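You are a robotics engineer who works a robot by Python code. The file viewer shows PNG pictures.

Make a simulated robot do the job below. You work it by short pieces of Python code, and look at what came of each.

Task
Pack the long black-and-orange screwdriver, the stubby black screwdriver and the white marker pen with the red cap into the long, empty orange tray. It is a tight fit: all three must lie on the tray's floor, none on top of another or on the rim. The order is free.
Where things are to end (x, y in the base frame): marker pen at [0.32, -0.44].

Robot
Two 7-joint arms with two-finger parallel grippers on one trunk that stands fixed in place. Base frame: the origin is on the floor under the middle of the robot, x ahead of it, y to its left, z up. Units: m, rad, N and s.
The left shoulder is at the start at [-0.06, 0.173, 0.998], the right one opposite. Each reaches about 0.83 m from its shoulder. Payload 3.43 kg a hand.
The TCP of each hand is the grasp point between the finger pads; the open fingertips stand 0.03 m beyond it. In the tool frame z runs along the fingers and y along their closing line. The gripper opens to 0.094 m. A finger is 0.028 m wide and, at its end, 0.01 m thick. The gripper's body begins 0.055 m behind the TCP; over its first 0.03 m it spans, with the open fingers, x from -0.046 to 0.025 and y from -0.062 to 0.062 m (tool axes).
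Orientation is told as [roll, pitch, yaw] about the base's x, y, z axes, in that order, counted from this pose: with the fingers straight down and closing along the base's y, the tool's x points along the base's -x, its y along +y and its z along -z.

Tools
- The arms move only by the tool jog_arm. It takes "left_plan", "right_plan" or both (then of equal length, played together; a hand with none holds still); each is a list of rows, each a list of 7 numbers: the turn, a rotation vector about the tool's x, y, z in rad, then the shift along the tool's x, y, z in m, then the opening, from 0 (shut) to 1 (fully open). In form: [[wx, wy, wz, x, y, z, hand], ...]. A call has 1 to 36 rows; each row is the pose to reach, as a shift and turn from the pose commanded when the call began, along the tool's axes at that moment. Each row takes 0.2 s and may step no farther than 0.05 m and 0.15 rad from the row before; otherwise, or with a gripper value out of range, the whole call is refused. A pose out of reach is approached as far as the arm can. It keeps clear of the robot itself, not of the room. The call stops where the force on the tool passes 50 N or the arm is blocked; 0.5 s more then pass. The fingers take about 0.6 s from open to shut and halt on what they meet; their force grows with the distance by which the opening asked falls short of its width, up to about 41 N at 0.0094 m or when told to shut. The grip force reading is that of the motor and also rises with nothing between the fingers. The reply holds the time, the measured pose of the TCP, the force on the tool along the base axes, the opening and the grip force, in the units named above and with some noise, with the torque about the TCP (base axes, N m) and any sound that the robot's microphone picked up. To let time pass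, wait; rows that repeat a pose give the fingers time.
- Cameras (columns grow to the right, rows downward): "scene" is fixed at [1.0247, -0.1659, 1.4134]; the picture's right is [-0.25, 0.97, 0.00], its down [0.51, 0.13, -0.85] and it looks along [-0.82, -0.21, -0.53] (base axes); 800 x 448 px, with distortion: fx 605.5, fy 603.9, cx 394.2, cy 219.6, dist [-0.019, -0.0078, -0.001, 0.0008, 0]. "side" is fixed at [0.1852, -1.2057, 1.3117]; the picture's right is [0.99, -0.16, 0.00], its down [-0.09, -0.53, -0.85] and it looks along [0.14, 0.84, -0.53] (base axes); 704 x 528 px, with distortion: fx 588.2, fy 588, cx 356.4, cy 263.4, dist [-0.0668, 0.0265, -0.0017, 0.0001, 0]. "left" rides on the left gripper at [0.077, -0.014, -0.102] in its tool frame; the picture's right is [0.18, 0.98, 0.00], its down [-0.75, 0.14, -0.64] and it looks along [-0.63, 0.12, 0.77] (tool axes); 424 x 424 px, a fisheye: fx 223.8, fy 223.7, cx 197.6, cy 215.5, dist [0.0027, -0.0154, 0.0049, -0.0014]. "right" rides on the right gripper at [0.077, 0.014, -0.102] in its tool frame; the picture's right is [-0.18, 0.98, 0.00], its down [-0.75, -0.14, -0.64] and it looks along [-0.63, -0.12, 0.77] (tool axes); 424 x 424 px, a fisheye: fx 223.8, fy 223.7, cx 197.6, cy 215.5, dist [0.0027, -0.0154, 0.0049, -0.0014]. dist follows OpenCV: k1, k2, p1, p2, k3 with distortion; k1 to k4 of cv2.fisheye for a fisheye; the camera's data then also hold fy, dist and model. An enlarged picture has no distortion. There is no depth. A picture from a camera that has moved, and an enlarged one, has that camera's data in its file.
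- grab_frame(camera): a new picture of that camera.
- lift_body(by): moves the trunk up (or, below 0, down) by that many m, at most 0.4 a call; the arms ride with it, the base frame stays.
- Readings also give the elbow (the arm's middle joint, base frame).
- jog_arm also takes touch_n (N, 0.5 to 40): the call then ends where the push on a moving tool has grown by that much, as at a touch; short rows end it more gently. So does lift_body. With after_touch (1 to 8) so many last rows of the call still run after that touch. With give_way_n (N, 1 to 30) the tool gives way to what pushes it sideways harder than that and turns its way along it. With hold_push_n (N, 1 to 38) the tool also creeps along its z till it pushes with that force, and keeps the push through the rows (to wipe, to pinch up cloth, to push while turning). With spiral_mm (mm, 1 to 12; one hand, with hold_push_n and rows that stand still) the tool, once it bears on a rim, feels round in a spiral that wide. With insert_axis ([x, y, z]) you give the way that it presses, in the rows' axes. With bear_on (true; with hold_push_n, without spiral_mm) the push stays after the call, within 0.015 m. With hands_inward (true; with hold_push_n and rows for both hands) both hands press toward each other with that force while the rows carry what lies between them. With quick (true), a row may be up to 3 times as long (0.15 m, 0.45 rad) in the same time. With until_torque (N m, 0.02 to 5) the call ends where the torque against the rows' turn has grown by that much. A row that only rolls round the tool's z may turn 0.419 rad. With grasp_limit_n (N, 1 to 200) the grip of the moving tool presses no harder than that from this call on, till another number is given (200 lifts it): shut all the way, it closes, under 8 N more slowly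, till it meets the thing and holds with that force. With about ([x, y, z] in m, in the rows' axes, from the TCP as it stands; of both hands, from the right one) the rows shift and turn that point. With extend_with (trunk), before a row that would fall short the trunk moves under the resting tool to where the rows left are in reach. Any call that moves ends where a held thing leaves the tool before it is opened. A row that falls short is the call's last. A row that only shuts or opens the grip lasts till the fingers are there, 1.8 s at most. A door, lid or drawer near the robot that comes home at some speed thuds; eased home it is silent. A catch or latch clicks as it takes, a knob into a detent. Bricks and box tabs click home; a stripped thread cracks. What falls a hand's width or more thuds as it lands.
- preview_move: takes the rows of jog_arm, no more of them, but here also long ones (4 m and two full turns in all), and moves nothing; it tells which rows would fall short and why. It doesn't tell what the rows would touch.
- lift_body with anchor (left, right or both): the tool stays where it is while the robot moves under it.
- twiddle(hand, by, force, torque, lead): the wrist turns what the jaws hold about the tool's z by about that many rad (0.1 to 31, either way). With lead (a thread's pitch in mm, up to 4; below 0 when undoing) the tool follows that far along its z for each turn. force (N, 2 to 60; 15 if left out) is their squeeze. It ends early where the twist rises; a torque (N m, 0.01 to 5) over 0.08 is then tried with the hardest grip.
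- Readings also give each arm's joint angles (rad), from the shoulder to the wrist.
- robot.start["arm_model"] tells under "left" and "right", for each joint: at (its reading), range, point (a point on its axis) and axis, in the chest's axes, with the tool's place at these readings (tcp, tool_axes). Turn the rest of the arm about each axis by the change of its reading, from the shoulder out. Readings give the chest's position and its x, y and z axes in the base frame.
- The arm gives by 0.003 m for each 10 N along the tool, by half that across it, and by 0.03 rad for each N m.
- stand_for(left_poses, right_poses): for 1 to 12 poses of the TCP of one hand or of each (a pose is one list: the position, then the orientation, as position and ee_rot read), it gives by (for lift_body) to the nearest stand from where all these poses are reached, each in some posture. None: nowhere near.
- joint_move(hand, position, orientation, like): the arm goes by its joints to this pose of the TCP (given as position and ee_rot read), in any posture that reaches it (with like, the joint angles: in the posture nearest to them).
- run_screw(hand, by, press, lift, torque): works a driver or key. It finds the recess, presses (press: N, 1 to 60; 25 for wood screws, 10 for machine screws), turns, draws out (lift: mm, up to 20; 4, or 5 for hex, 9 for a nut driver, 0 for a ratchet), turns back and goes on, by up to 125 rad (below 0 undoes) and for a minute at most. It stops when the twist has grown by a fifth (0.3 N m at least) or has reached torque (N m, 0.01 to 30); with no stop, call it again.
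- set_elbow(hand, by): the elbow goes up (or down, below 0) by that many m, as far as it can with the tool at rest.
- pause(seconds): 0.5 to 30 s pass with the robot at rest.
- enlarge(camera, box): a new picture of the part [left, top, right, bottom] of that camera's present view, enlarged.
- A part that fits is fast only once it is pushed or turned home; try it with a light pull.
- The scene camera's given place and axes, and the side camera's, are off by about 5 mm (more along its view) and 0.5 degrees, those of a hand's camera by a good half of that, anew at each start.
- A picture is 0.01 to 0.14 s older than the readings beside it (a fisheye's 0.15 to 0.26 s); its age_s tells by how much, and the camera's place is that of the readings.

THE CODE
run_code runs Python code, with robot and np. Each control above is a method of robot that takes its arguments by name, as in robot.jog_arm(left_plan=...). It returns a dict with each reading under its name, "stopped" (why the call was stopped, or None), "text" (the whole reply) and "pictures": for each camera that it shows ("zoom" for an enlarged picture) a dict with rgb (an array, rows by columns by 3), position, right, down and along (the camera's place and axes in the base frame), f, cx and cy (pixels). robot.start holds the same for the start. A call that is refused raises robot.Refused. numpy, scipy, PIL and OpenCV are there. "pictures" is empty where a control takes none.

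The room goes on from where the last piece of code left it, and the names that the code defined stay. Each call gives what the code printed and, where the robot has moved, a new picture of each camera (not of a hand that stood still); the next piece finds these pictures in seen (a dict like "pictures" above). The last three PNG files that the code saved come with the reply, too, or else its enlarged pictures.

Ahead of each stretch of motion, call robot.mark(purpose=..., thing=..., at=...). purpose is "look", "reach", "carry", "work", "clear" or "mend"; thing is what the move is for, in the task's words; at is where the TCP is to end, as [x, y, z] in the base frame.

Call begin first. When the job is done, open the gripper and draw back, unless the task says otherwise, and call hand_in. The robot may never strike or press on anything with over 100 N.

Request:
begin()

```text
The code runs in /workdir/runs/start0.
clock: 0.0
left_position: [0.3637, -0.0169, 1.0704]
left_ee_rot: [0.0, 0.0, 0.001]
left_ft_force: [-0.8, -0.1, 0.7]
left_ft_torque: [0.01, 0.01, 0.0]
left_gripper_width: 0.0944
left_grasp_force: 0.0
left_joint angles: [-0.689, 0.476, -0.042, 1.278, -0.349, 1.489, 0.672]
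left_elbow: [0.1199, 0.1594, 1.2664]
right_position: [0.0572, -0.5259, 1.0514]
right_ee_rot: [0.0, -0.001, 0.0]
right_ft_force: [-1.5, -0.2, 0.2]
right_ft_torque: [0.01, -0.02, 0.02]
right_gripper_width: 0.094
right_grasp_force: 0.0
right_joint angles: [0.85, -0.262, -0.298, 1.747, -0.084, 1.267, -1.169]
right_elbow: [-0.0534, -0.2519, 1.3092]
trunk travel left (down, up): [-0.275, 0.06]
chest position: [-0.0892, -0.0003, 1.0022]
chest axes: [[0.9891, 0.0, -0.1472], [0.0, 1.0, 0.0], [0.1472, 0.0, 0.9891]]
at 0 s; pictures: scene, right, left, side
```

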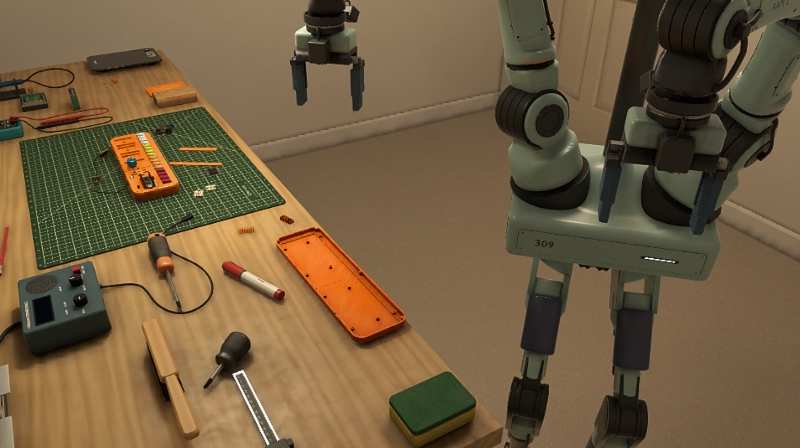

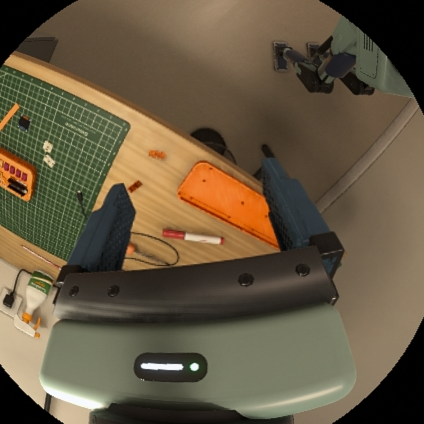

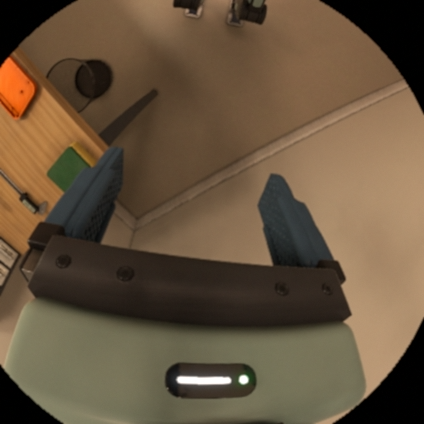

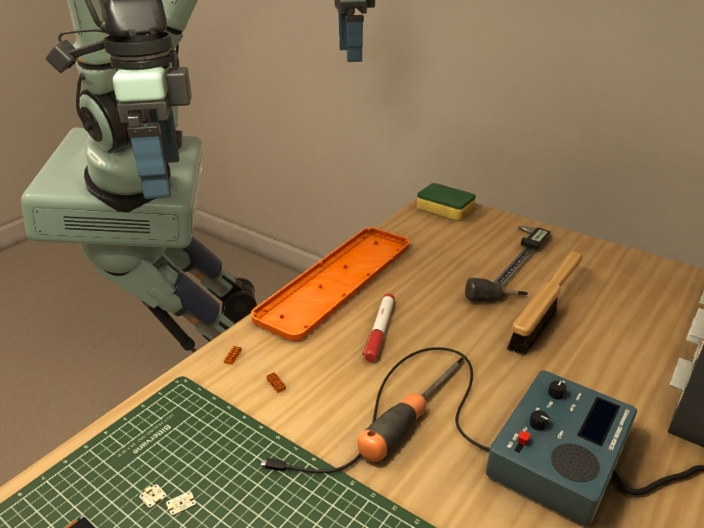

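```python
import numpy as np, cv2
from PIL import Image
print(robot.start.keys())
for k,v in robot.start['pictures'].items():
    print(k,{a:b for a,b in v.items() if a!='rgb'})
print(robot.start['arm_model'])
Z={}
r=robot.enlarge(camera='scene',box=[260,210,420,350]); Z['sc_tray']=r['pictures']['zoom']; print(r['text'])
r=robot.enlarge(camera='side',box=[240,215,420,350]); Z['si_tray']=r['pictures']['zoom']
r=robot.enlarge(camera='side',box=[340,260,560,480]); Z['si_obj']=r['pictures']['zoom']
for k,v in Z.items(): print(k,v['rgb'].shape,{a:b for a,b in v.items() if a!='rgb'})
```

```text
dict_keys(['stopped', 'text', 'clock', 'left_position', 'left_ee_rot', 'left_ft_force', 'left_ft_torque', 'left_gripper_width', 'left_grasp_force', 'left_joint angles', 'left_elbow', 'right_position', 'right_ee_rot', 'right_ft_force', 'right_ft_torque', 'right_gripper_width', 'right_grasp_force', 'right_joint angles', 'right_elbow', 'trunk travel left (down, up)', 'chest position', 'chest axes', 'pictures', 'arm_model'])
scene {'position': array([ 1.0247, -0.1659,  1.4134]), 'right': array([-0.2478,  0.9688,  0.    ]), 'down': array([ 0.5116,  0.1308, -0.8492]), 'along': array([-0.8227, -0.2104, -0.5281]), 'f': 605.5, 'cx': 394.2, 'cy': 219.6, 'fy': 603.9, 'dist': array([-0.019 , -0.0078, -0.001 ,  0.0008,  0.    ]), 'model': 'radial', 'age_s': 0.05}
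right {'position': array([-0.0182, -0.5115,  1.1536]), 'right': array([ 0.1827,  0.9832, -0.0014]), 'down': array([ 0.7534, -0.1391,  0.6427]), 'along': array([ 0.6316, -0.1184, -0.7661]), 'f': 223.8, 'cx': 197.6, 'cy': 215.5, 'fy': 223.7, 'dist': array([ 0.0027, -0.0154,  0.0049, -0.0014]), 'model': 'fisheye', 'age_s': 0.232}
left {'position': array([ 0.2841, -0.0322,  1.1728]), 'right': array([-1.855e-01,  9.826e-01, -3.000e-04]), 'down': array([0.7542, 0.1426, 0.641 ]), 'along': array([ 0.6299,  0.1187, -0.7676]), 'f': 223.8, 'cx': 197.6, 'cy': 215.5, 'fy': 223.7, 'dist': array([ 0.0027, -0.0154,  0.0049, -0.0014]), 'model': 'fisheye', 'age_s': 0.158}
side {'position': array([ 0.1852, -1.2057,  1.3117]), 'right': array([ 0.9868, -0.1621,  0.    ]), 'down': array([-0.0864, -0.5257, -0.8463]), 'along': array([ 0.1372,  0.8351, -0.5327]), 'f': 588.2, 'cx': 356.4, 'cy': 263.4, 'fy': 588.0, 'dist': array([-0.0668,  0.0265, -0.0017,  0.0001,  0.    ]), 'model': 'radial', 'age_s': 0.023}
{'left': {'at': [-0.68888, 0.47578, -0.04189, 1.27758, -0.34872, 1.48842, 0.6716], 'range': [[-2.25147, 2.25147], [-1.46608, 2.05949], [-2.56563, 2.56563], [0.03491, 2.56563], [-2.86234, 2.86234], [-2.00713, 2.00713], [-3.00197, 3.00197]], 'point': [[0.03, 0.1192, -0.1485], [0.03, 0.1734, 0.0], [0.0642, 0.1765, 0.0904], [0.1693, 0.1602, 0.2926], [0.2487, 0.109, 0.3301], [0.4074, -0.0164, 0.3368], [0.4176, -0.0164, 0.2676]], 'axis': [[0.0, 0.3429, 0.9394], [0.6356, 0.7252, -0.2647], [-0.3536, -0.0313, -0.9349], [0.6063, 0.7534, -0.2546], [-0.7841, 0.6197, -0.0333], [0.6151, 0.7832, 0.091], [-0.1468, 0.0003, 0.9892]], 'slides': [False, False, False, False, False, False, False], 'tcp': [0.4374, -0.0165, 0.134], 'tool_axes': [[-0.9892, -0.0005, -0.1468], [-0.0005, 1.0, -0.0004], [0.1468, -0.0003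, -0.9892]]}, 'right': {'at': [0.84928, -0.26215, -0.2988, 1.74742, -0.08325, 1.26624, -1.16972], 'range': [[-2.25147, 2.25147], [-1.46608, 2.05949], [-2.56563, 2.56563], [0.03491, 2.56563], [-2.86234, 2.86234], [-2.00713, 2.00713], [-3.00197, 3.00197]], 'point': [[0.03, -0.1192, -0.1485], [0.03, -0.1734, 0.0], [0.0134, -0.1878, 0.0942], [-0.0114, -0.2539, 0.3115], [0.0243, -0.3484, 0.322], [0.1078, -0.5262, 0.2731], [0.1181, -0.5262, 0.2039]], 'axis': [[0.0, 0.3429, -0.9394], [0.7509, 0.6204, 0.2265], [-0.1712, -0.1484, 0.974], [0.9054, 0.3662, 0.2149], [0.4126, -0.8782, -0.2418], [0.9106, 0.3905, 0.1355], [0.1472, 0.0001, -0.9891]], 'slides': [False, False, False, False, False, False, False], 'tcp': [0.138, -0.5262, 0.0703], 'tool_axes': [[-0.9891, 0.0, -0.1472], [0.0, 1.0, 0.0001], [0.1472, 0.0001, -0.9891]]}}
3.18 times; it has an f, cx and cy of its own
sc_tray (448, 800, 3) {'position': array([ 1.0247, -0.1659,  1.4134]), 'right': array([-0.2478,  0.9688,  0.    ]), 'down': array([ 0.5116,  0.1308, -0.8492]), 'along': array([-0.8227, -0.2104, -0.5281]), 'f': 1927.6, 'cx': 573.1, 'cy': 30.5, 'age_s': 0.05}
si_tray (525, 704, 3) {'position': array([ 0.1852, -1.2057,  1.3117]), 'right': array([ 0.9868, -0.1621,  0.    ]), 'down': array([-0.0864, -0.5257, -0.8463]), 'along': array([ 0.1372,  0.8351, -0.5327]), 'f': 2277.0, 'cx': 454.9, 'cy': 187.7, 'age_s': 0.023}
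si_obj (525, 704, 3) {'position': array([ 0.1852, -1.2057,  1.3117]), 'right': array([ 0.9868, -0.1621,  0.    ]), 'down': array([-0.0864, -0.5257, -0.8463]), 'along': array([ 0.1372,  0.8351, -0.5327]), 'f': 1377.7, 'cx': 128.8, 'cy': 7.8, 'age_s': 0.023}
at 0 s; pictures: 002_zoom.png, 003_zoom.png, 004_zoom.png
```

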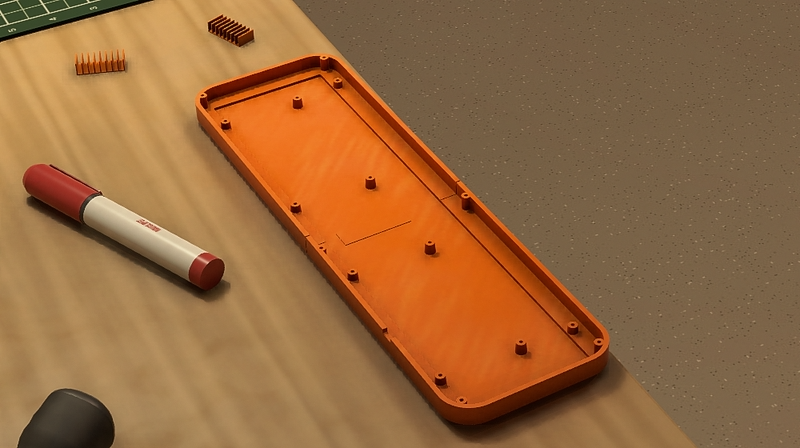

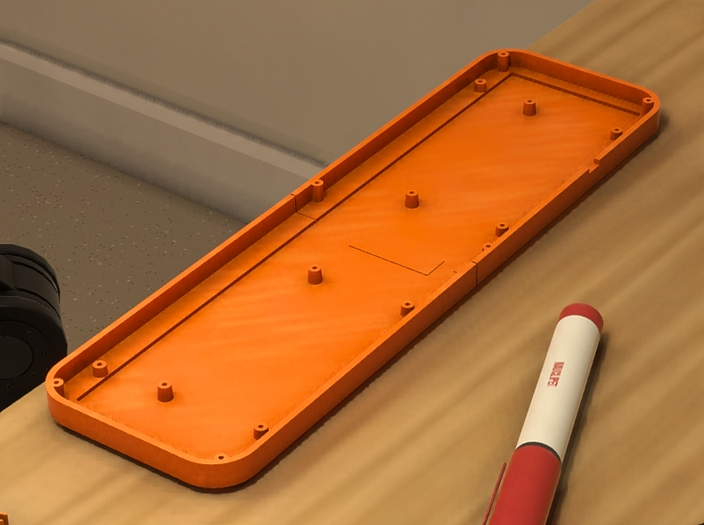

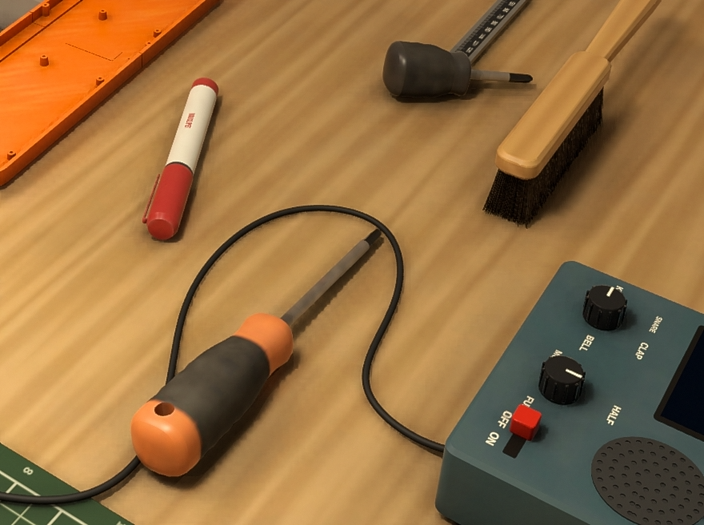

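```python
def zoom(name,cam,box):
    r=robot.enlarge(camera=cam,box=box); Z[name]=r['pictures']['zoom']; return Z[name]
zoom('sc_long','scene',[120,215,240,325])
zoom('sc_stub','scene',[175,315,285,405])
zoom('sc_mark','scene',[200,245,310,315])
for k in ['sc_long','sc_stub','sc_mark']: print(k,Z[k]['rgb'].shape,{a:b for a,b in Z[k].items() if a in('f','cx','cy')})
```

```text
sc_long (448, 800, 3) {'f': 2443.8, 'cx': 1268.5, 'cy': 18.2}
sc_stub (448, 800, 3) {'f': 2971.4, 'cx': 1209.7, 'cy': -470.4}
sc_mark (448, 800, 3) {'f': 3843.6, 'cx': 1286.3, 'cy': -162.1}
at 0 s; pictures: 005_zoom.png, 006_zoom.png, 007_zoom.png
```

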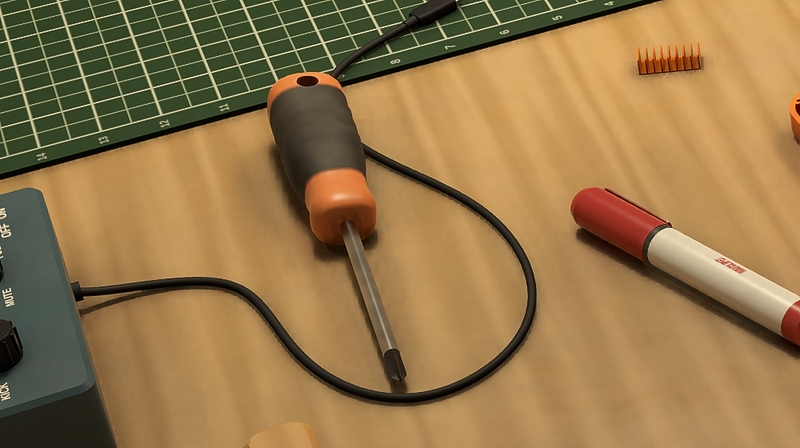

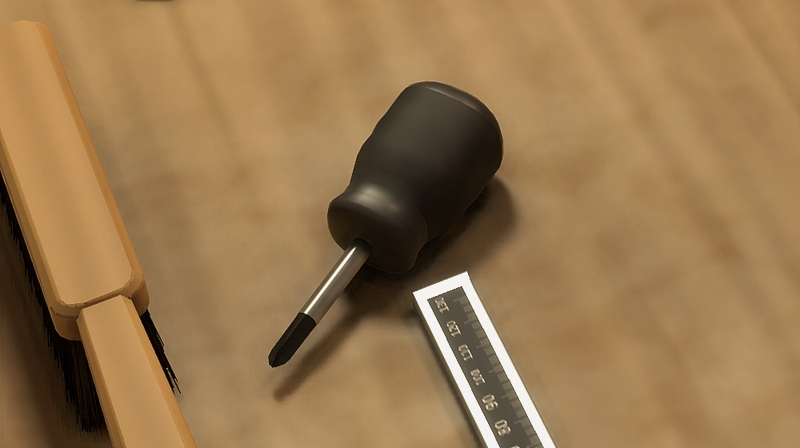

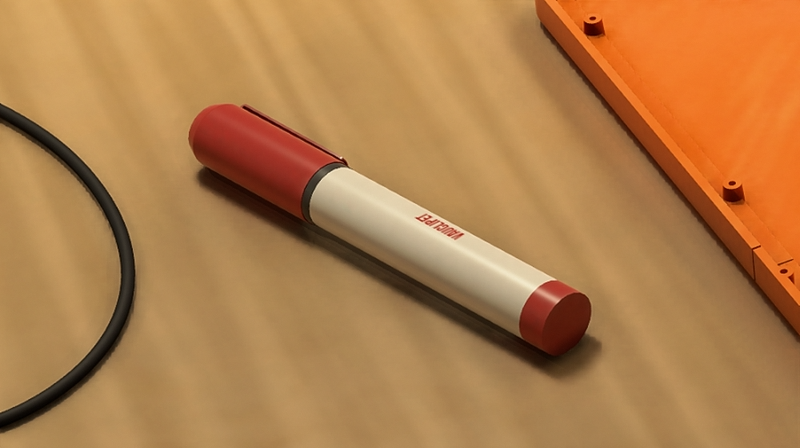

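```python
zoom('si_long','side',[345,345,485,475])
zoom('si_stub','side',[445,250,555,330])
zoom('si_mark','side',[330,280,440,370])
for k in ['si_long','si_stub','si_mark']: print(k,Z[k]['rgb'].shape,{a:b for a,b in Z[k].items() if a in('f','cx','cy')})
```

```text
si_long (525, 704, 3) {'f': 2324.6, 'cx': 117.4, 'cy': -323.2}
si_stub (525, 704, 3) {'f': 3711.5, 'cx': -560.1, 'cy': 92.3}
si_mark (525, 704, 3) {'f': 3410.2, 'cx': 185.2, 'cy': -96.3}
at 0 s; pictures: 008_zoom.png, 009_zoom.png, 010_zoom.png
```

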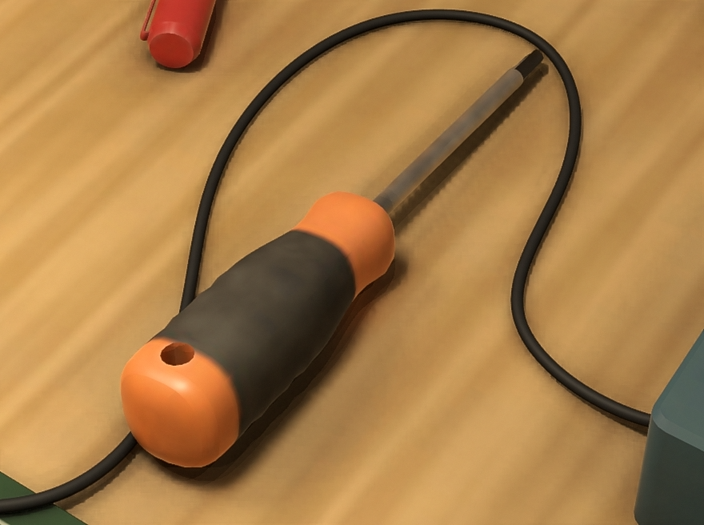

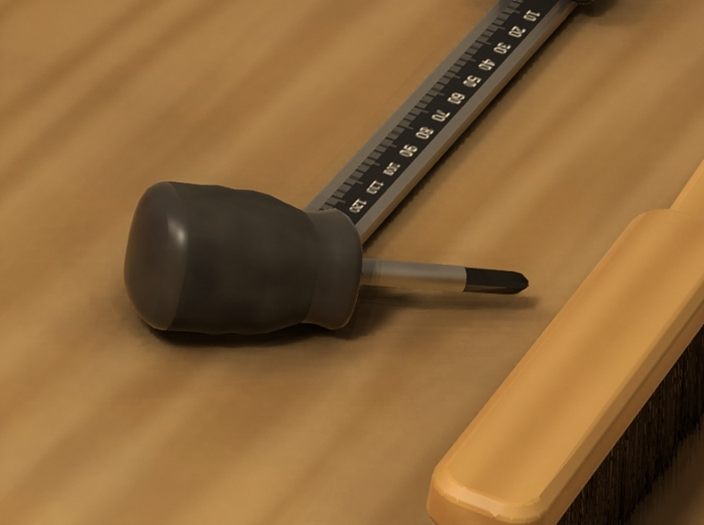

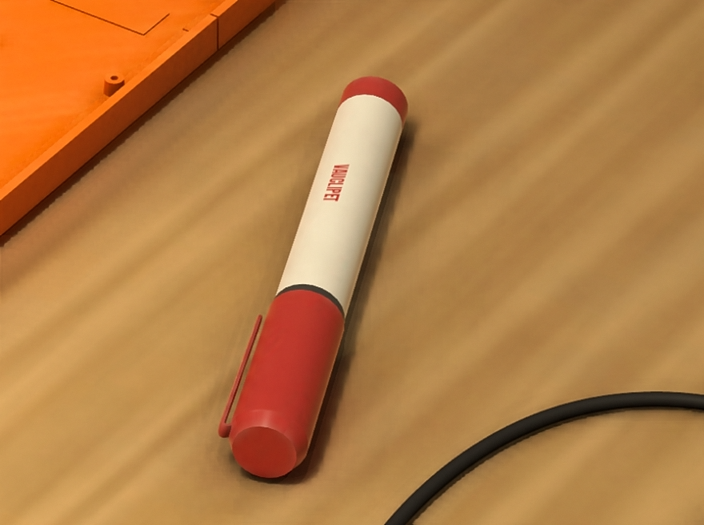

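```python
def ray(P,u,v):
    if P.get('model')=='fisheye':
        K=np.array([[P['f'],0,P['cx']],[0,P['fy'],P['cy']],[0,0,1]])
        x,y=cv2.fisheye.undistortPoints(np.array([[[u,v]]],float),K,np.array(P['dist'],float))[0,0]
    elif P.get('model')=='radial':
        K=np.array([[P['f'],0,P['cx']],[0,P['fy'],P['cy']],[0,0,1]])
        x,y=cv2.undistortPoints(np.array([[[u,v]]],float),K,np.array(P['dist'],float))[0,0]
    else:
        x=(u-P['cx'])/P['f']; y=(v-P['cy'])/P['f']
    d=x*np.array(P['right'])+y*np.array(P['down'])+np.array(P['along'])
    return np.array(P['position']),d/np.linalg.norm(d)
def proj(P,X):
    X=np.atleast_2d(X)-P['position']
    c=np.stack([X@P['right'],X@P['down'],X@P['along']],1)
    if P.get('model')=='fisheye':
        r=np.hypot(c[:,0],c[:,1]); th=np.arctan2(r,c[:,2]); k=P['dist']
        td=th*(1+k[0]*th**2+k[1]*th**4+k[2]*th**6+k[3]*th**8)
        return np.stack([P['cx']+P['f']*td*c[:,0]/r,P['cy']+P['fy']*td*c[:,1]/r],1)
    if P.get('model')=='radial':
        K=np.array([[P['f'],0,P['cx']],[0,P['fy'],P['cy']],[0,0,1]])
        return cv2.projectPoints(c,np.zeros(3),np.zeros(3),K,np.array(P['dist'],float))[0][:,0]
    return np.stack([P['cx']+P['f']*c[:,0]/c[:,2],P['cy']+P['f']*c[:,1]/c[:,2]],1)
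def tri(*obs):
    A=np.zeros((3,3));b=np.zeros(3);rs=[]
    for P,uv in obs:
        o,d=ray(P,*uv);M=np.eye(3)-np.outer(d,d);A+=M;b+=M@o;rs.append((M,o))
    X=np.linalg.solve(A,b)
    return X,[M@(X-o) for M,o in rs]
def onz(P,uv,z):
    o,d=ray(P,*uv); return o+d*(z-o[2])/d[2]
np.set_printoptions(precision=4,suppress=True,linewidth=150)
pairs={'A1':((297,98),(165,384)),'A2':((370,178),(315,269)),'A3':((430,243),(412,194)),'A4':((521,343),(530,103)),
'O1':((225,121),(261,427)),'O2':((295,204),(407,305)),'O3':((352,271),(502,226)),'O4':((440,376),(616,130)),
'R1':((337,80),(99,364)),'R4':((572,324),(480,82)),'CR1':((324,59),(58,382)),'CRm':((466,196),(317,183)),'CR4':((598,342),(503,55)),'CO1':((203,95),(221,457)),'CO4':((462,400),(648,100))}
T={}
for k,(a,b) in pairs.items():
    X,e=tri((Z['sc_tray'],a),(Z['si_tray'],b));T[k]=X;print(k,X,e[0])
for k,a,b in [('ltip',('sc_long',(402,381)),('si_long',(540,53))),('lhole',('sc_long',(307,80)),('si_long',(177,354))),('lneck',('sc_long',(347,226)),('si_long',(381,208))),
 ('stip',('sc_stub',(271,365)),('si_stub',(528,283))),('sblack',('sc_stub',(306,319)),('si_stub',(465,279))),
 ('mtext',('sc_mark',(440,226)),('si_mark',(336,183))),('mclip',('sc_mark',(345,161)),('si_mark',(260,317)))]:
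    X,e=tri((Z[a[0]],a[1]),(Z[b[0]],b[1]));T[k]=X;print(k,X,e[0])
```

```text
A1 [ 0.1901 -0.5381  0.8106] [-0.0015  0.001   0.0014]
A2 [ 0.2518 -0.473   0.8106] [-0.0014  0.001   0.0013]
A3 [ 0.2971 -0.4251  0.8108] [-0.0013  0.0009  0.0012]
A4 [ 0.3589 -0.3602  0.811 ] [-0.0013  0.0009  0.0011]
O1 [ 0.2219 -0.5682  0.8106] [-0.0012  0.0009  0.0011]
O2 [ 0.2836 -0.5029  0.8108] [-0.0013  0.0009  0.0011]
O3 [ 0.3289 -0.4553  0.8114] [-0.0012  0.0009  0.0009]
O4 [ 0.3908 -0.3898  0.8117] [-0.0014  0.001   0.0011]
R1 [ 0.167  -0.5226  0.8108] [-0.0016  0.0011  0.0016]
R4 [ 0.3403 -0.3401  0.8118] [-0.0014  0.001   0.0013]
CR1 [ 0.1523 -0.5357  0.814 ] [-0.0017  0.0012  0.0017]
CRm [ 0.2592 -0.4174  0.8148] [-0.0016  0.0011  0.0015]
CR4 [ 0.3537 -0.324   0.8155] [-0.0015  0.0011  0.0014]
CO1 [ 0.2065 -0.5876  0.8146] [-0.0012  0.0009  0.001 ]
CO4 [ 0.4082 -0.3739  0.816 ] [-0.0012  0.0009  0.0009]
ltip [ 0.4135 -0.6619  0.8064] [ 0.0001 -0.0001 -0.    ]
lhole [ 0.2701 -0.7885  0.8316] [-0.0004  0.0003  0.0002]
lneck [ 0.3417 -0.7288  0.8151] [ 0.0004 -0.0003 -0.0002]
stip [ 0.5525 -0.5434  0.8101] [ 0.0002 -0.0002 -0.0001]
sblack [ 0.5372 -0.5415  0.8118] [ 0.0004 -0.0003 -0.0001]
mtext [ 0.3284 -0.5637  0.8182] [-0.0009  0.0007  0.0006]
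mclip [ 0.3025 -0.6034  0.8124] [-0.0008  0.0006  0.0005]
at 0 s; pictures: none, as the robot has not moved
```

```python
S0=robot.start
zoom('sc_rg','scene',[275,40,385,120])
zoom('si_rg','side',[105,115,205,205])
zoom('ri_tray','right',[150,140,290,260])
for k in ['sc_rg','si_rg','ri_tray']: print(k,Z[k]['rgb'].shape,{a:b for a,b in Z[k].items() if a!='rgb'})
for k in ['sc_rg','si_rg']:
    p=np.array(S0['right_position'])
    print(k,proj(Z[k],[p+[0,0.047,-0.03],p+[0,-0.047,-0.03],p+[0,0.057,-0.03],p+[0,-0.057,-0.03]]))
```

```text
sc_rg (448, 800, 3) {'position': array([ 1.0247, -0.1659,  1.4134]), 'right': array([-0.2478,  0.9688,  0.    ]), 'down': array([ 0.5116,  0.1308, -0.8492]), 'along': array([-0.8227, -0.2104, -0.5281]), 'f': 3369.2, 'cx': 757.9, 'cy': 1003.7, 'age_s': 0.05}
si_rg (525, 704, 3) {'position': array([ 0.1852, -1.2057,  1.3117]), 'right': array([ 0.9868, -0.1621,  0.    ]), 'down': array([-0.0864, -0.5257, -0.8463]), 'along': array([ 0.1372,  0.8351, -0.5327]), 'f': 3363.3, 'cx': 1515.8, 'cy': 859.8, 'age_s': 0.023}
ri_tray (424, 424, 3) {'position': array([-0.0182, -0.5115,  1.1536]), 'right': array([ 0.1827,  0.9832, -0.0014]), 'down': array([ 0.7534, -0.1391,  0.6427]), 'along': array([ 0.6316, -0.1184, -0.7661]), 'f': 621.4, 'cx': 139.5, 'cy': 261.4, 'age_s': 0.232}
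sc_rg [[557.7719 363.7134]
 [279.5589 337.2874]
 [587.9762 366.5823]
 [250.5555 334.5326]]
si_rg [[412.2659 293.2227]
 [359.1073 476.1202]
 [417.2683 276.0116]
 [352.7047 498.1487]]
at 0 s; pictures: 011_zoom.png, 012_zoom.png, 013_zoom.png
```

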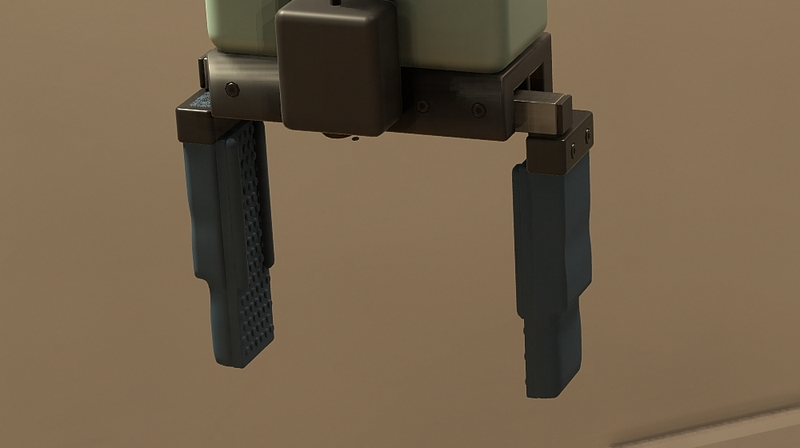

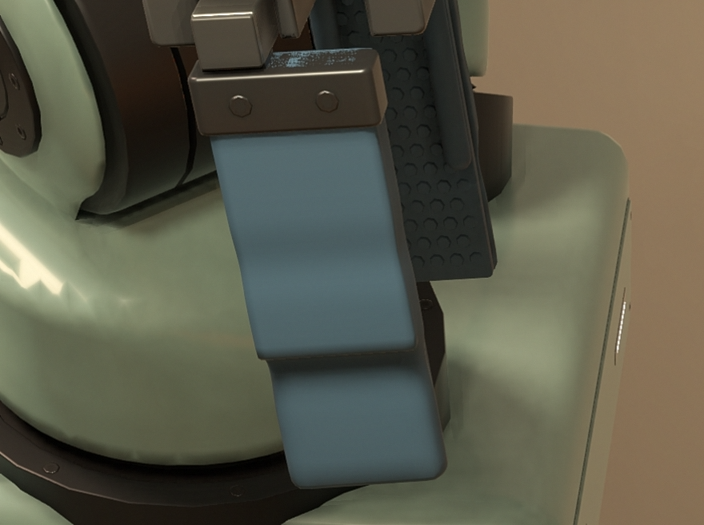

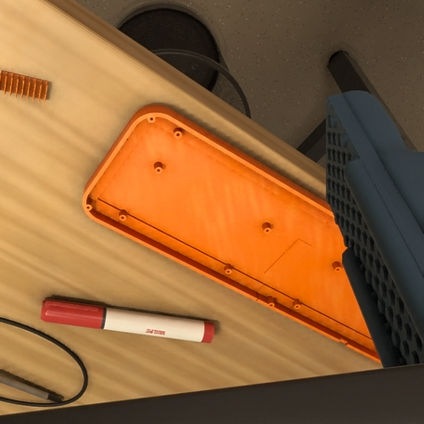

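```python
zoom('sc_lg','scene',[585,150,735,245])
zoom('si_lg','side',[315,0,400,70])
zoom('le_tray','left',[0,45,110,215])
for k in ['sc_lg','si_lg','le_tray']: print(k,Z[k]['rgb'].shape,{a:b for a,b in Z[k].items() if a in('f','cx','cy')})
for k in ['sc_lg','si_lg']:
    p=np.array(S0['left_position'])
    print(k,proj(Z[k],[p+[0,0.047,-0.03],p+[0,-0.047,-0.03],p+[0,0.057,-0.03],p+[0,-0.057,-0.03]]))
print(proj(Z['ri_tray'],np.array([T[k] for k in ['A1','A2','A3','O1','O2','O3','R1','CR1','CO1','mtext']])))
print(proj(Z['le_tray'],np.array([T[k] for k in ['A4','O4','R4','CR4','CO4']])))
```

```text
sc_lg (448, 800, 3) {'f': 2830.4, 'cx': -847.6, 'cy': 327.0}
si_lg (525, 704, 3) {'f': 4302.7, 'cx': 343.6, 'cy': 1947.6}
le_tray (424, 424, 3) {'f': 197.9, 'cx': 424.2, 'cy': 424.2}
sc_lg [[583.4071 344.0775]
 [185.7309 295.2289]
 [627.0404 349.4372]
 [144.7081 290.1898]]
si_lg [[256.977  387.4825]
 [309.325  467.795 ]
 [251.808  379.5522]
 [315.3281 477.0048]]
[[158.8926 167.8308]
 [266.5734 228.993 ]
 [336.2855 268.5358]
 [122.7141 214.6736]
 [227.5926 269.4804]
 [295.51   305.6399]
 [177.6164 132.1173]
 [152.5999 116.477 ]
 [ 89.1366 203.8711]
 [155.5673 329.4432]]
[[191.5556 270.3335]
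 [180.9812 291.7705]
 [199.8444 257.1763]
 [215.0654 271.8616]
 [196.37   307.4308]]
at 0 s; pictures: 014_zoom.png, 015_zoom.png, 016_zoom.png
```

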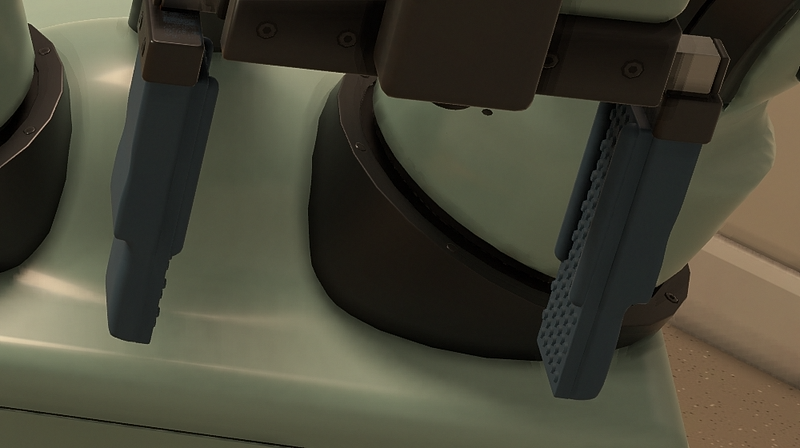

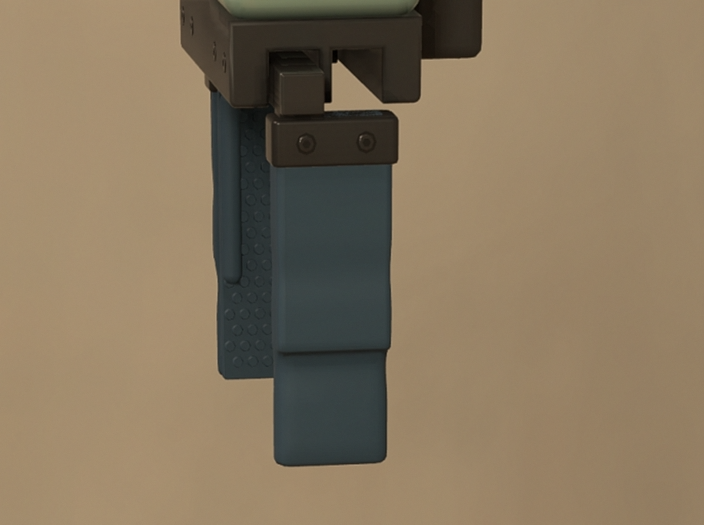

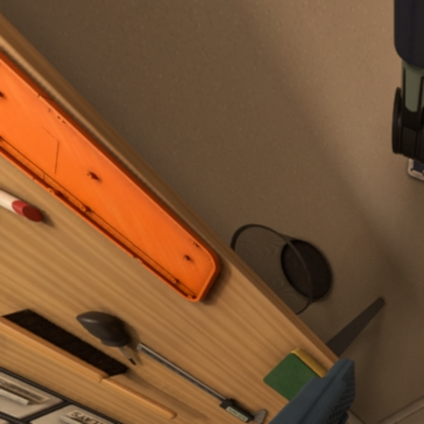

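```python
from scipy.optimize import least_squares
from scipy.spatial.transform import Rotation as Ro
CAM={'sc':'scene','si':'side','ri':'right','le':'left'}
def corr(P,c):
    R=np.stack([P['right'],P['down'],P['along']],1)
    U,_,Vt=np.linalg.svd(R);R=U@Vt
    Q=dict(P);Q['position']=np.array(P['position'])+R@c[:3]
    R2=R@Ro.from_rotvec(c[3:]).as_matrix()
    Q['right'],Q['down'],Q['along']=R2.T
    return Q
OBS=[] # (picture, point name, uv, sigma px)
for k,(a,b) in pairs.items():
    OBS+= [('sc_tray',k,a,1.0),('si_tray',k,b,1.0)]
OBS+=[('sc_long','ltip',(402,381),3),('si_long','ltip',(540,53),3),('sc_long','lhole',(307,80),1.5),('si_long','lhole',(177,354),1.5),
('sc_stub','stip',(271,365),2),('si_stub','stip',(528,283),2),('sc_mark','mtext',(440,226),2),('si_mark','mtext',(336,183),2),('sc_mark','mclip',(345,161),3),('si_mark','mclip',(260,317),3)]
for k,uv in dict(A1=(158,168),A2=(268,228),A3=(337,267),O1=(122,216),O2=(228,271),O3=(297,306),R1=(177,133),CR1=(152,119),CO1=(89,207),mtext=(155,332)).items(): OBS.append(('ri_tray',k,uv,1.0))
pr=np.array(S0['right_position']);pl=np.array(S0['left_position'])
# known: picture, tcp, sx, y, outer, uv
KN=[('sc_rg',pr,1,-.047,0,(243,368)),('sc_rg',pr,-1,-.047,0,(274,339)),('sc_rg',pr,1,.047,0,(527,397)),('sc_rg',pr,1,.047,1,(557,398)),('sc_rg',pr,1,-.047,-1,(216,363)),
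('si_rg',pr,-1,-.047,-1,(292,488)),('si_rg',pr,1,-.047,-1,(447,478)),('si_rg',pr,1,.047,0,(493,276)),
('sc_lg',pl,1,.047,0,(556,398)),('sc_lg',pl,-1,.047,0,(538,352)),('sc_lg',pl,1,-.047,0,(151,343)),
('si_lg',pl,-1,-.047,-1,(275,465)),('si_lg',pl,1,-.047,-1,(386,461)),('si_lg',pl,-1,.047,0,(220,378))]
C={c:np.zeros(6) for c in CAM}
def bundle(verbose=True):
    names=sorted({o[1] for o in OBS})
    for n in names:
        if n not in T: T[n]=tri(*[(corr(Z[o[0]],C[o[0][:2]]),o[2]) for o in OBS if o[1]==n])[0]
    cams=['sc','si','ri']
    pics=sorted({o[0] for o in OBS if o[0][:2]=='ri'})
    x0=np.concatenate([C[c] for c in cams]+[[0.013,0.009,0.03]]+[T[n] for n in names]+[np.zeros(6*len(pics))])
    def f(x,out=False):
        cc={c:x[6*i:6*i+6] for i,c in enumerate(cams)};hw,th,ln=x[18:21]
        X={n:x[21+3*i:24+3*i] for i,n in enumerate(names)}
        ex=x[21+3*len(names):].reshape(-1,6)
        PP={}
        def gp(p):
            if p not in PP: PP[p]=corr(Z[p],cc[p[:2]]+(ex[pics.index(p)] if p in pics else 0))
            return PP[p]
        r=[]
        for p,n,uv,s in OBS: r.append((proj(gp(p),X[n])[0]-uv)/s)
        for p,t,sx,y,o,uv in KN: r.append((proj(gp(p),t+[sx*hw,y+o*th,-ln])[0]-uv)/3.5)
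        if out: return r,cc,X,(hw,th,ln),ex
        for c in cams:
            s=np.array([.004,.004,.007,.006,.006,.006])*(0.55 if c=='ri' else 1); r.append(cc[c]/s)
        r.append([(hw-.0135)/.001,(th-.009)/.001,(ln-.03)/.0007])
        r.append((ex/np.array([.0004]*3+[.0012]*3)).ravel())
        # tray is level
        zs=np.array([X[n][2] for n in ['A1','A2','A3','A4','O1','O2','O3','O4','R1','R4']]); r.append((zs-zs.mean())/.0003)
        return np.concatenate(r)
    s=least_squares(f,x0,x_scale=1e-3,loss='soft_l1',f_scale=2)
    r,cc,X,fg,ex=f(s.x,True)
    C.update(cc);T.update(X)
    cov=np.linalg.inv(s.jac.T@s.jac);sd=np.sqrt(np.diag(cov))
    if verbose:
        print('cost',s.cost,'finger',fg)
        for c in cams: print(c,C[c])
        for i,n in enumerate(names): print(n,T[n],sd[21+3*i:24+3*i])
        for o,e in zip(OBS+KN,r):
            if np.abs(e).max()>1.5: print('res',o[:2],e)
bundle()
def cam(k): return corr(Z[k],C[k[:2]])
```

```text
cost 24.85789261637869 finger (np.float64(0.014196564404177629), np.float64(0.009484848398682705), np.float64(0.029882932389162686))
sc [ 0.0021 -0.0052 -0.0066 -0.0007  0.0046 -0.0038]
si [-0.0065  0.0025  0.0064  0.0012  0.0017 -0.    ]
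ri [ 0.0016 -0.0046 -0.0015  0.0036  0.0004  0.0054]
A1 [ 0.1843 -0.535   0.8097] [0.0007 0.0008 0.0009]
A2 [ 0.2459 -0.4696  0.8095] [0.0008 0.0008 0.0009]
A3 [ 0.2911 -0.4218  0.8095] [0.0008 0.0008 0.0009]
A4 [ 0.3531 -0.3564  0.8095] [0.0008 0.0008 0.0009]
CO1 [ 0.201  -0.5848  0.8139] [0.0007 0.0009 0.001 ]
CO4 [ 0.4024 -0.3703  0.814 ] [0.0008 0.0009 0.001 ]
CR1 [ 0.1468 -0.5326  0.8135] [0.0007 0.0008 0.001 ]
CR4 [ 0.3478 -0.3198  0.8137] [0.0008 0.0008 0.001 ]
CRm [ 0.2533 -0.4138  0.8135] [0.0007 0.0008 0.001 ]
O1 [ 0.2162 -0.5654  0.8097] [0.0007 0.0008 0.0009]
O2 [ 0.2778 -0.4999  0.8097] [0.0008 0.0008 0.0009]
O3 [ 0.3231 -0.452   0.8098] [0.0008 0.0008 0.0009]
O4 [ 0.3849 -0.3863  0.8097] [0.0008 0.0009 0.0009]
R1 [ 0.1613 -0.5194  0.8098] [0.0007 0.0008 0.0009]
R4 [ 0.3344 -0.3359  0.8098] [0.0008 0.0008 0.0009]
lhole [ 0.2644 -0.7868  0.8313] [0.0009 0.0012 0.0013]
ltip [ 0.4075 -0.6602  0.8051] [0.0013 0.0015 0.0016]
mclip [ 0.2966 -0.6012  0.8114] [0.001  0.0011 0.0012]
mtext [ 0.3225 -0.5615  0.8171] [0.0008 0.0009 0.0011]
stip [ 0.5468 -0.5414  0.8079] [0.0011 0.0013 0.0014]
res ('sc_lg', array([ 0.3637, -0.0169,  1.0704])) [-0.4501 -3.8631]
at 0 s; pictures: none, as the robot has not moved
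```

```python
def trayframe():
    global U,V,O,angU
    d=(T['A4']-T['A1'])+(T['O4']-T['O1'])+(T['CR4']-T['CR1'])+(T['CO4']-T['CO1']);d[2]=0
    U=d/np.linalg.norm(d);V=np.array([U[1],-U[0],0]);O=(T['CR1']+T['CR4']+T['CO1']+T['CO4'])/4;O[2]=0
    angU=np.arctan2(U[1],U[0])
trayframe()
def uv(X): X=np.array(X,float);X=np.append(X,0) if len(X)==2 else X; return np.array([(X-O)@U,(X-O)@V,X[2]])
def W(u,v,z): return O+u*U+v*V+[0,0,z]
print(O,np.degrees(angU))
for k in T: print(k,uv(T[k]))
print('marker goal',uv([0.32,-0.44]))
def rect(P,z,u0,u1,v0,v1,s=4000,grid=True,org=None,e1=None,e2=None):
    org=O if org is None else org; e1=U if e1 is None else e1; e2=V if e2 is None else e2
    us=np.arange(u0,u1,1/s);vs=np.arange(v0,v1,1/s)
    uu,vv=np.meshgrid(us,vs)
    X=org+uu.reshape(-1,1)*e1+vv.reshape(-1,1)*e2;X[:,2]=z
    p=proj(P,X).reshape(len(vs),len(us),2).astype(np.float32)
    im=cv2.remap(np.ascontiguousarray(P['rgb']),p[...,0],p[...,1],cv2.INTER_CUBIC)
    if grid:
        for u in np.arange(np.ceil(u0*100),u1*100):
            x=int(round((u/100-u0)*s));cv2.line(im,(x,0),(x,8),(255,255,255),1)
            if u%2==0: cv2.putText(im,'%d'%u,(x-8,20),0,0.4,(255,255,255),1)
            for v in np.arange(np.ceil(v0*100),v1*100):
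                cv2.circle(im,(x,int(round((v/100-v0)*s))),1,(0,255,255),-1)
        for v in np.arange(np.ceil(v0*100),v1*100):
            y=int(round((v/100-v0)*s));cv2.putText(im,'%d'%v,(2,y+4),0,0.4,(255,255,255),1)
    return im
ims=[rect(cam(k),0.8145,-.17,.17,-.06,.06,s=3600) for k in ['sc_tray','si_tray']]
Image.fromarray(np.vstack(ims)).save('a.png')
zoom('sc_t1','scene',[270,220,350,290]);zoom('si_t1','side',[245,280,335,345]);zoom('sc_t2','scene',[330,280,410,345]);zoom('si_t2','side',[335,220,415,290])
Image.fromarray(np.vstack([Z['sc_t1']['rgb'],Z['sc_t2']['rgb']])).save('b.png')
Image.fromarray(np.vstack([Z['si_t1']['rgb'],Z['si_t2']['rgb']])).save('c.png')
```

```text
[ 0.2745 -0.4519  0.    ] 46.69865264060139
A1 [-0.1224 -0.0086  0.8097]
A2 [-0.0325 -0.0087  0.8095]
A3 [ 0.0332 -0.0086  0.8095]
A4 [ 0.1234 -0.0083  0.8095]
O1 [-0.1226  0.0354  0.8097]
O2 [-0.0327  0.0354  0.8097]
O3 [0.0332 0.0354 0.8098]
O4 [0.1234 0.0353 0.8097]
R1 [-0.1267 -0.0361  0.8098]
R4 [ 0.1255 -0.036   0.8098]
CR1 [-0.1463 -0.0375  0.8135]
CRm [ 0.0132 -0.0415  0.8135]
CR4 [ 0.1464 -0.0372  0.8137]
CO1 [-0.1472  0.0377  0.8139]
CO4 [0.1471 0.0371 0.814 ]
ltip [-0.0604  0.2396  0.8051]
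lhole [-0.2506  0.2223  0.8313]
lneck [-0.1554  0.2388  0.8151]
stip [0.1216 0.2595 0.8079]
sblack [0.1149 0.2526 0.8118]
mtext [-0.0468  0.1101  0.8171]
mclip [-0.0935  0.1185  0.8114]
marker goal [0.0398 0.025  0.    ]
at 0 s; pictures: a.png, b.png, c.png
```

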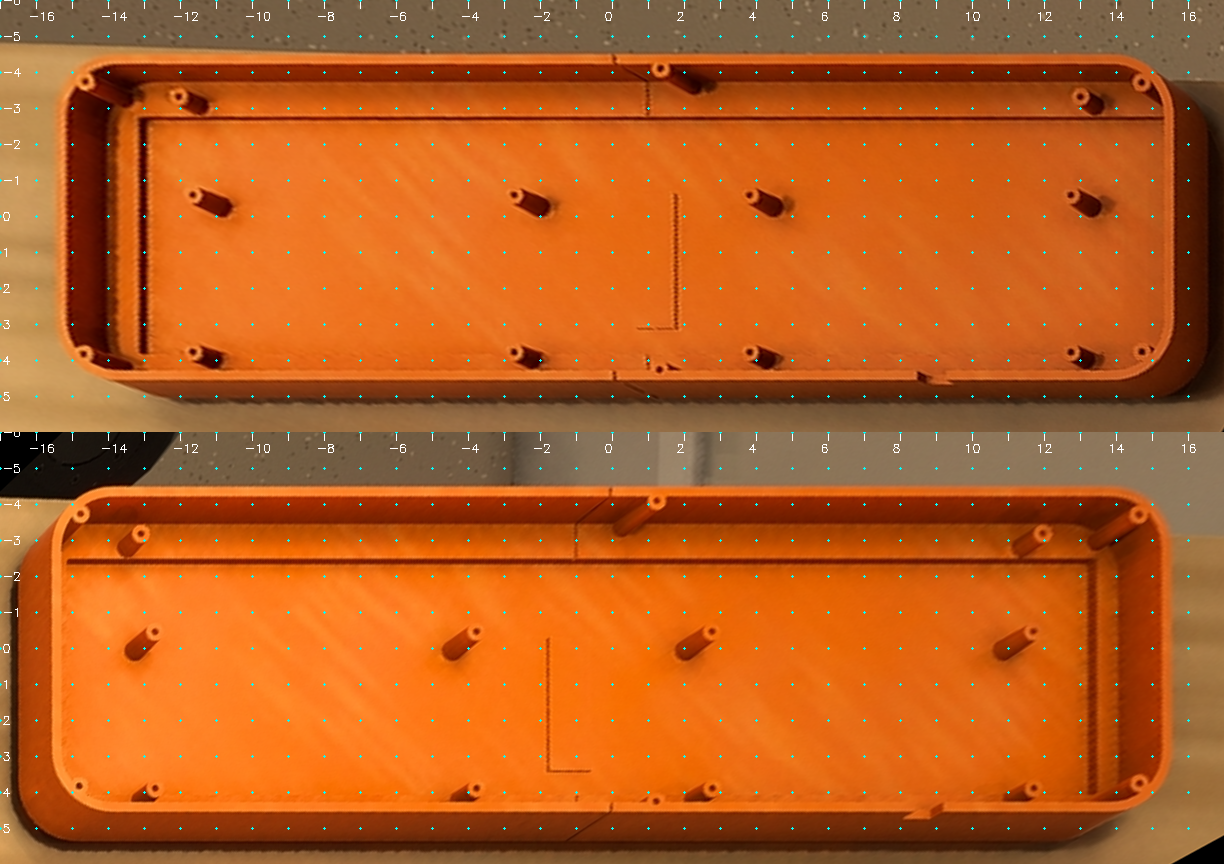

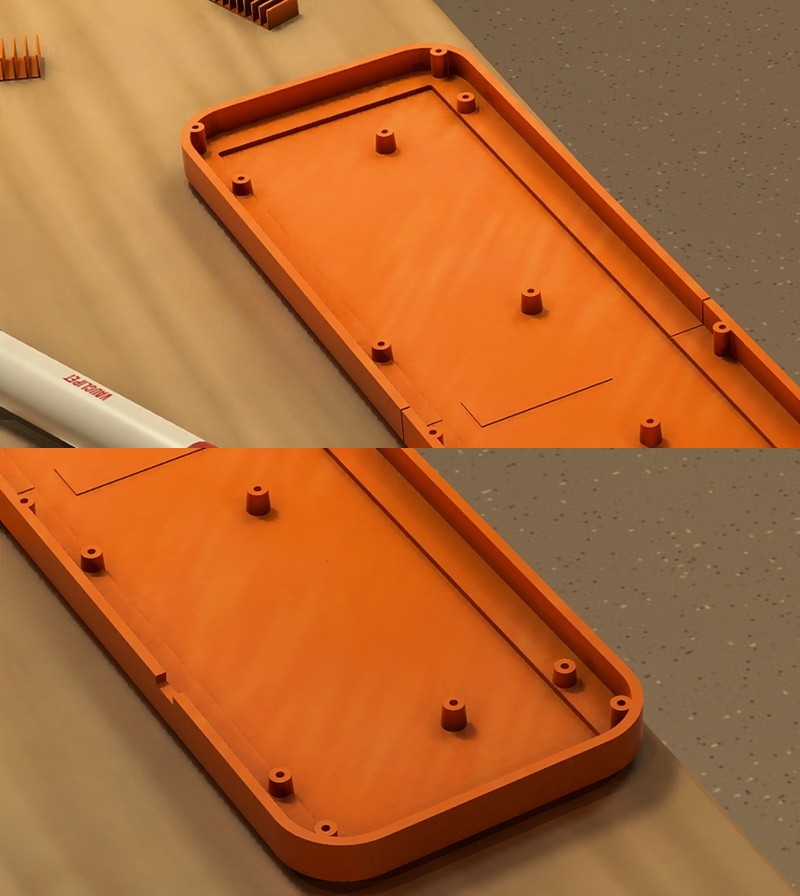

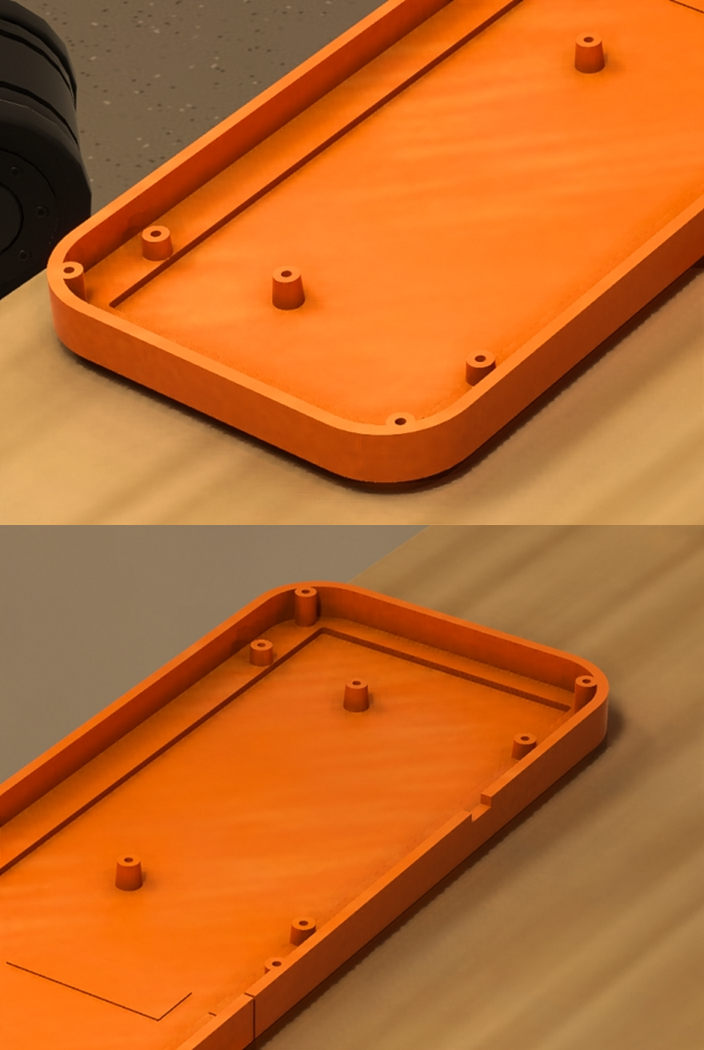

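```python
def plane_normal(P,p1,p2):
    o,d1=ray(P,*p1);_,d2=ray(P,*p2);n=np.cross(d1,d2);return o,n/np.linalg.norm(n)
def axis_from(*obs):
    (o1,n1),(o2,n2)=[plane_normal(cam(k),a,b) for k,a,b in obs]
    d=np.cross(n1,n2);d/=np.linalg.norm(d)
    k,a,b=obs[0]
    def hit(p):
        o,r=ray(cam(k),*p);return o+r*((o2-o)@n2)/(r@n2)
    return hit(a),hit(b)
def axview(P,A,B,s0,s1,hw=0.025,s=5000):
    e1=(B-A)/np.linalg.norm(B-A);e2=np.cross(e1,(A+B)/2-P['position']);e2/=np.linalg.norm(e2)
    us=np.arange(s0,s1,1/s);vs=np.arange(-hw,hw,1/s);uu,vv=np.meshgrid(us,vs)
    X=A+uu.reshape(-1,1)*e1+vv.reshape(-1,1)*e2
    p=proj(P,X).reshape(len(vs),len(us),2).astype(np.float32)
    im=cv2.remap(np.ascontiguousarray(P['rgb']),p[...,0],p[...,1],cv2.INTER_CUBIC)
    for u in np.arange(np.ceil(s0*100),s1*100):
        x=int(round((u/100-s0)*s));cv2.putText(im,'%d'%u,(x-5,12),0,0.4,(255,255,255),1)
        for v in np.arange(-2,2.1,0.5): cv2.circle(im,(x,int(round((v/100+hw)*s))),1,(0,255,255) if v else (255,0,255),-1)
    return im
# long: tip and the handle's rear middle
Lt=T['ltip'].copy()
Lr,e=tri((cam('sc_long'),(305,97)),(cam('si_long'),(176,410)));print(Lr,e)
Ln,e=tri((cam('sc_long'),(347,226)),(cam('si_long'),(374,215)));print(Ln,e)
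St=T['stip'].copy()
Sr,e=tri((cam('sc_stub'),(452,120)),(cam('si_stub'),(145,255)));print(Sr,e)
Mb,e=tri((cam('sc_mark'),(567,324)),(cam('si_mark'),(377,103)));print(Mb,e)
Mc,e=tri((cam('sc_mark'),(208,131)),(cam('si_mark'),(264,452)));print(Mc,e)
Image.fromarray(np.vstack([axview(cam(k),Lt,Lr,-.01,.22) for k in['sc_long','si_long']])).save('a.png')
Image.fromarray(np.vstack([axview(cam(k),St,Sr,-.01,.11,s=8000) for k in['sc_stub','si_stub']])).save('b.png')
Image.fromarray(np.vstack([axview(cam(k),Mb,Mc,-.01,.14,s=7000) for k in['sc_mark','si_mark']])).save('c.png')
```

```text
[ 0.2621 -0.7933  0.8188] [array([ 0.0009, -0.0007, -0.0004]), array([-0.0009,  0.0007,  0.0004])]
[ 0.3338 -0.7284  0.8128] [array([ 0.0003, -0.0002, -0.0001]), array([-0.0003,  0.0002,  0.0001])]
[ 0.4569 -0.5309  0.8181] [array([-0.0007,  0.0005,  0.0003]), array([ 0.0007, -0.0005, -0.0003])]
[ 0.3416 -0.5193  0.8086] [array([ 0.0001, -0.0001, -0.0001]), array([-0.0001,  0.0001,  0.0001])]
[ 0.2899 -0.6444  0.8088] [array([-0.0003,  0.0002,  0.0002]), array([ 0.0003, -0.0002, -0.0002])]
at 0 s; pictures: a.png, b.png, c.png
```

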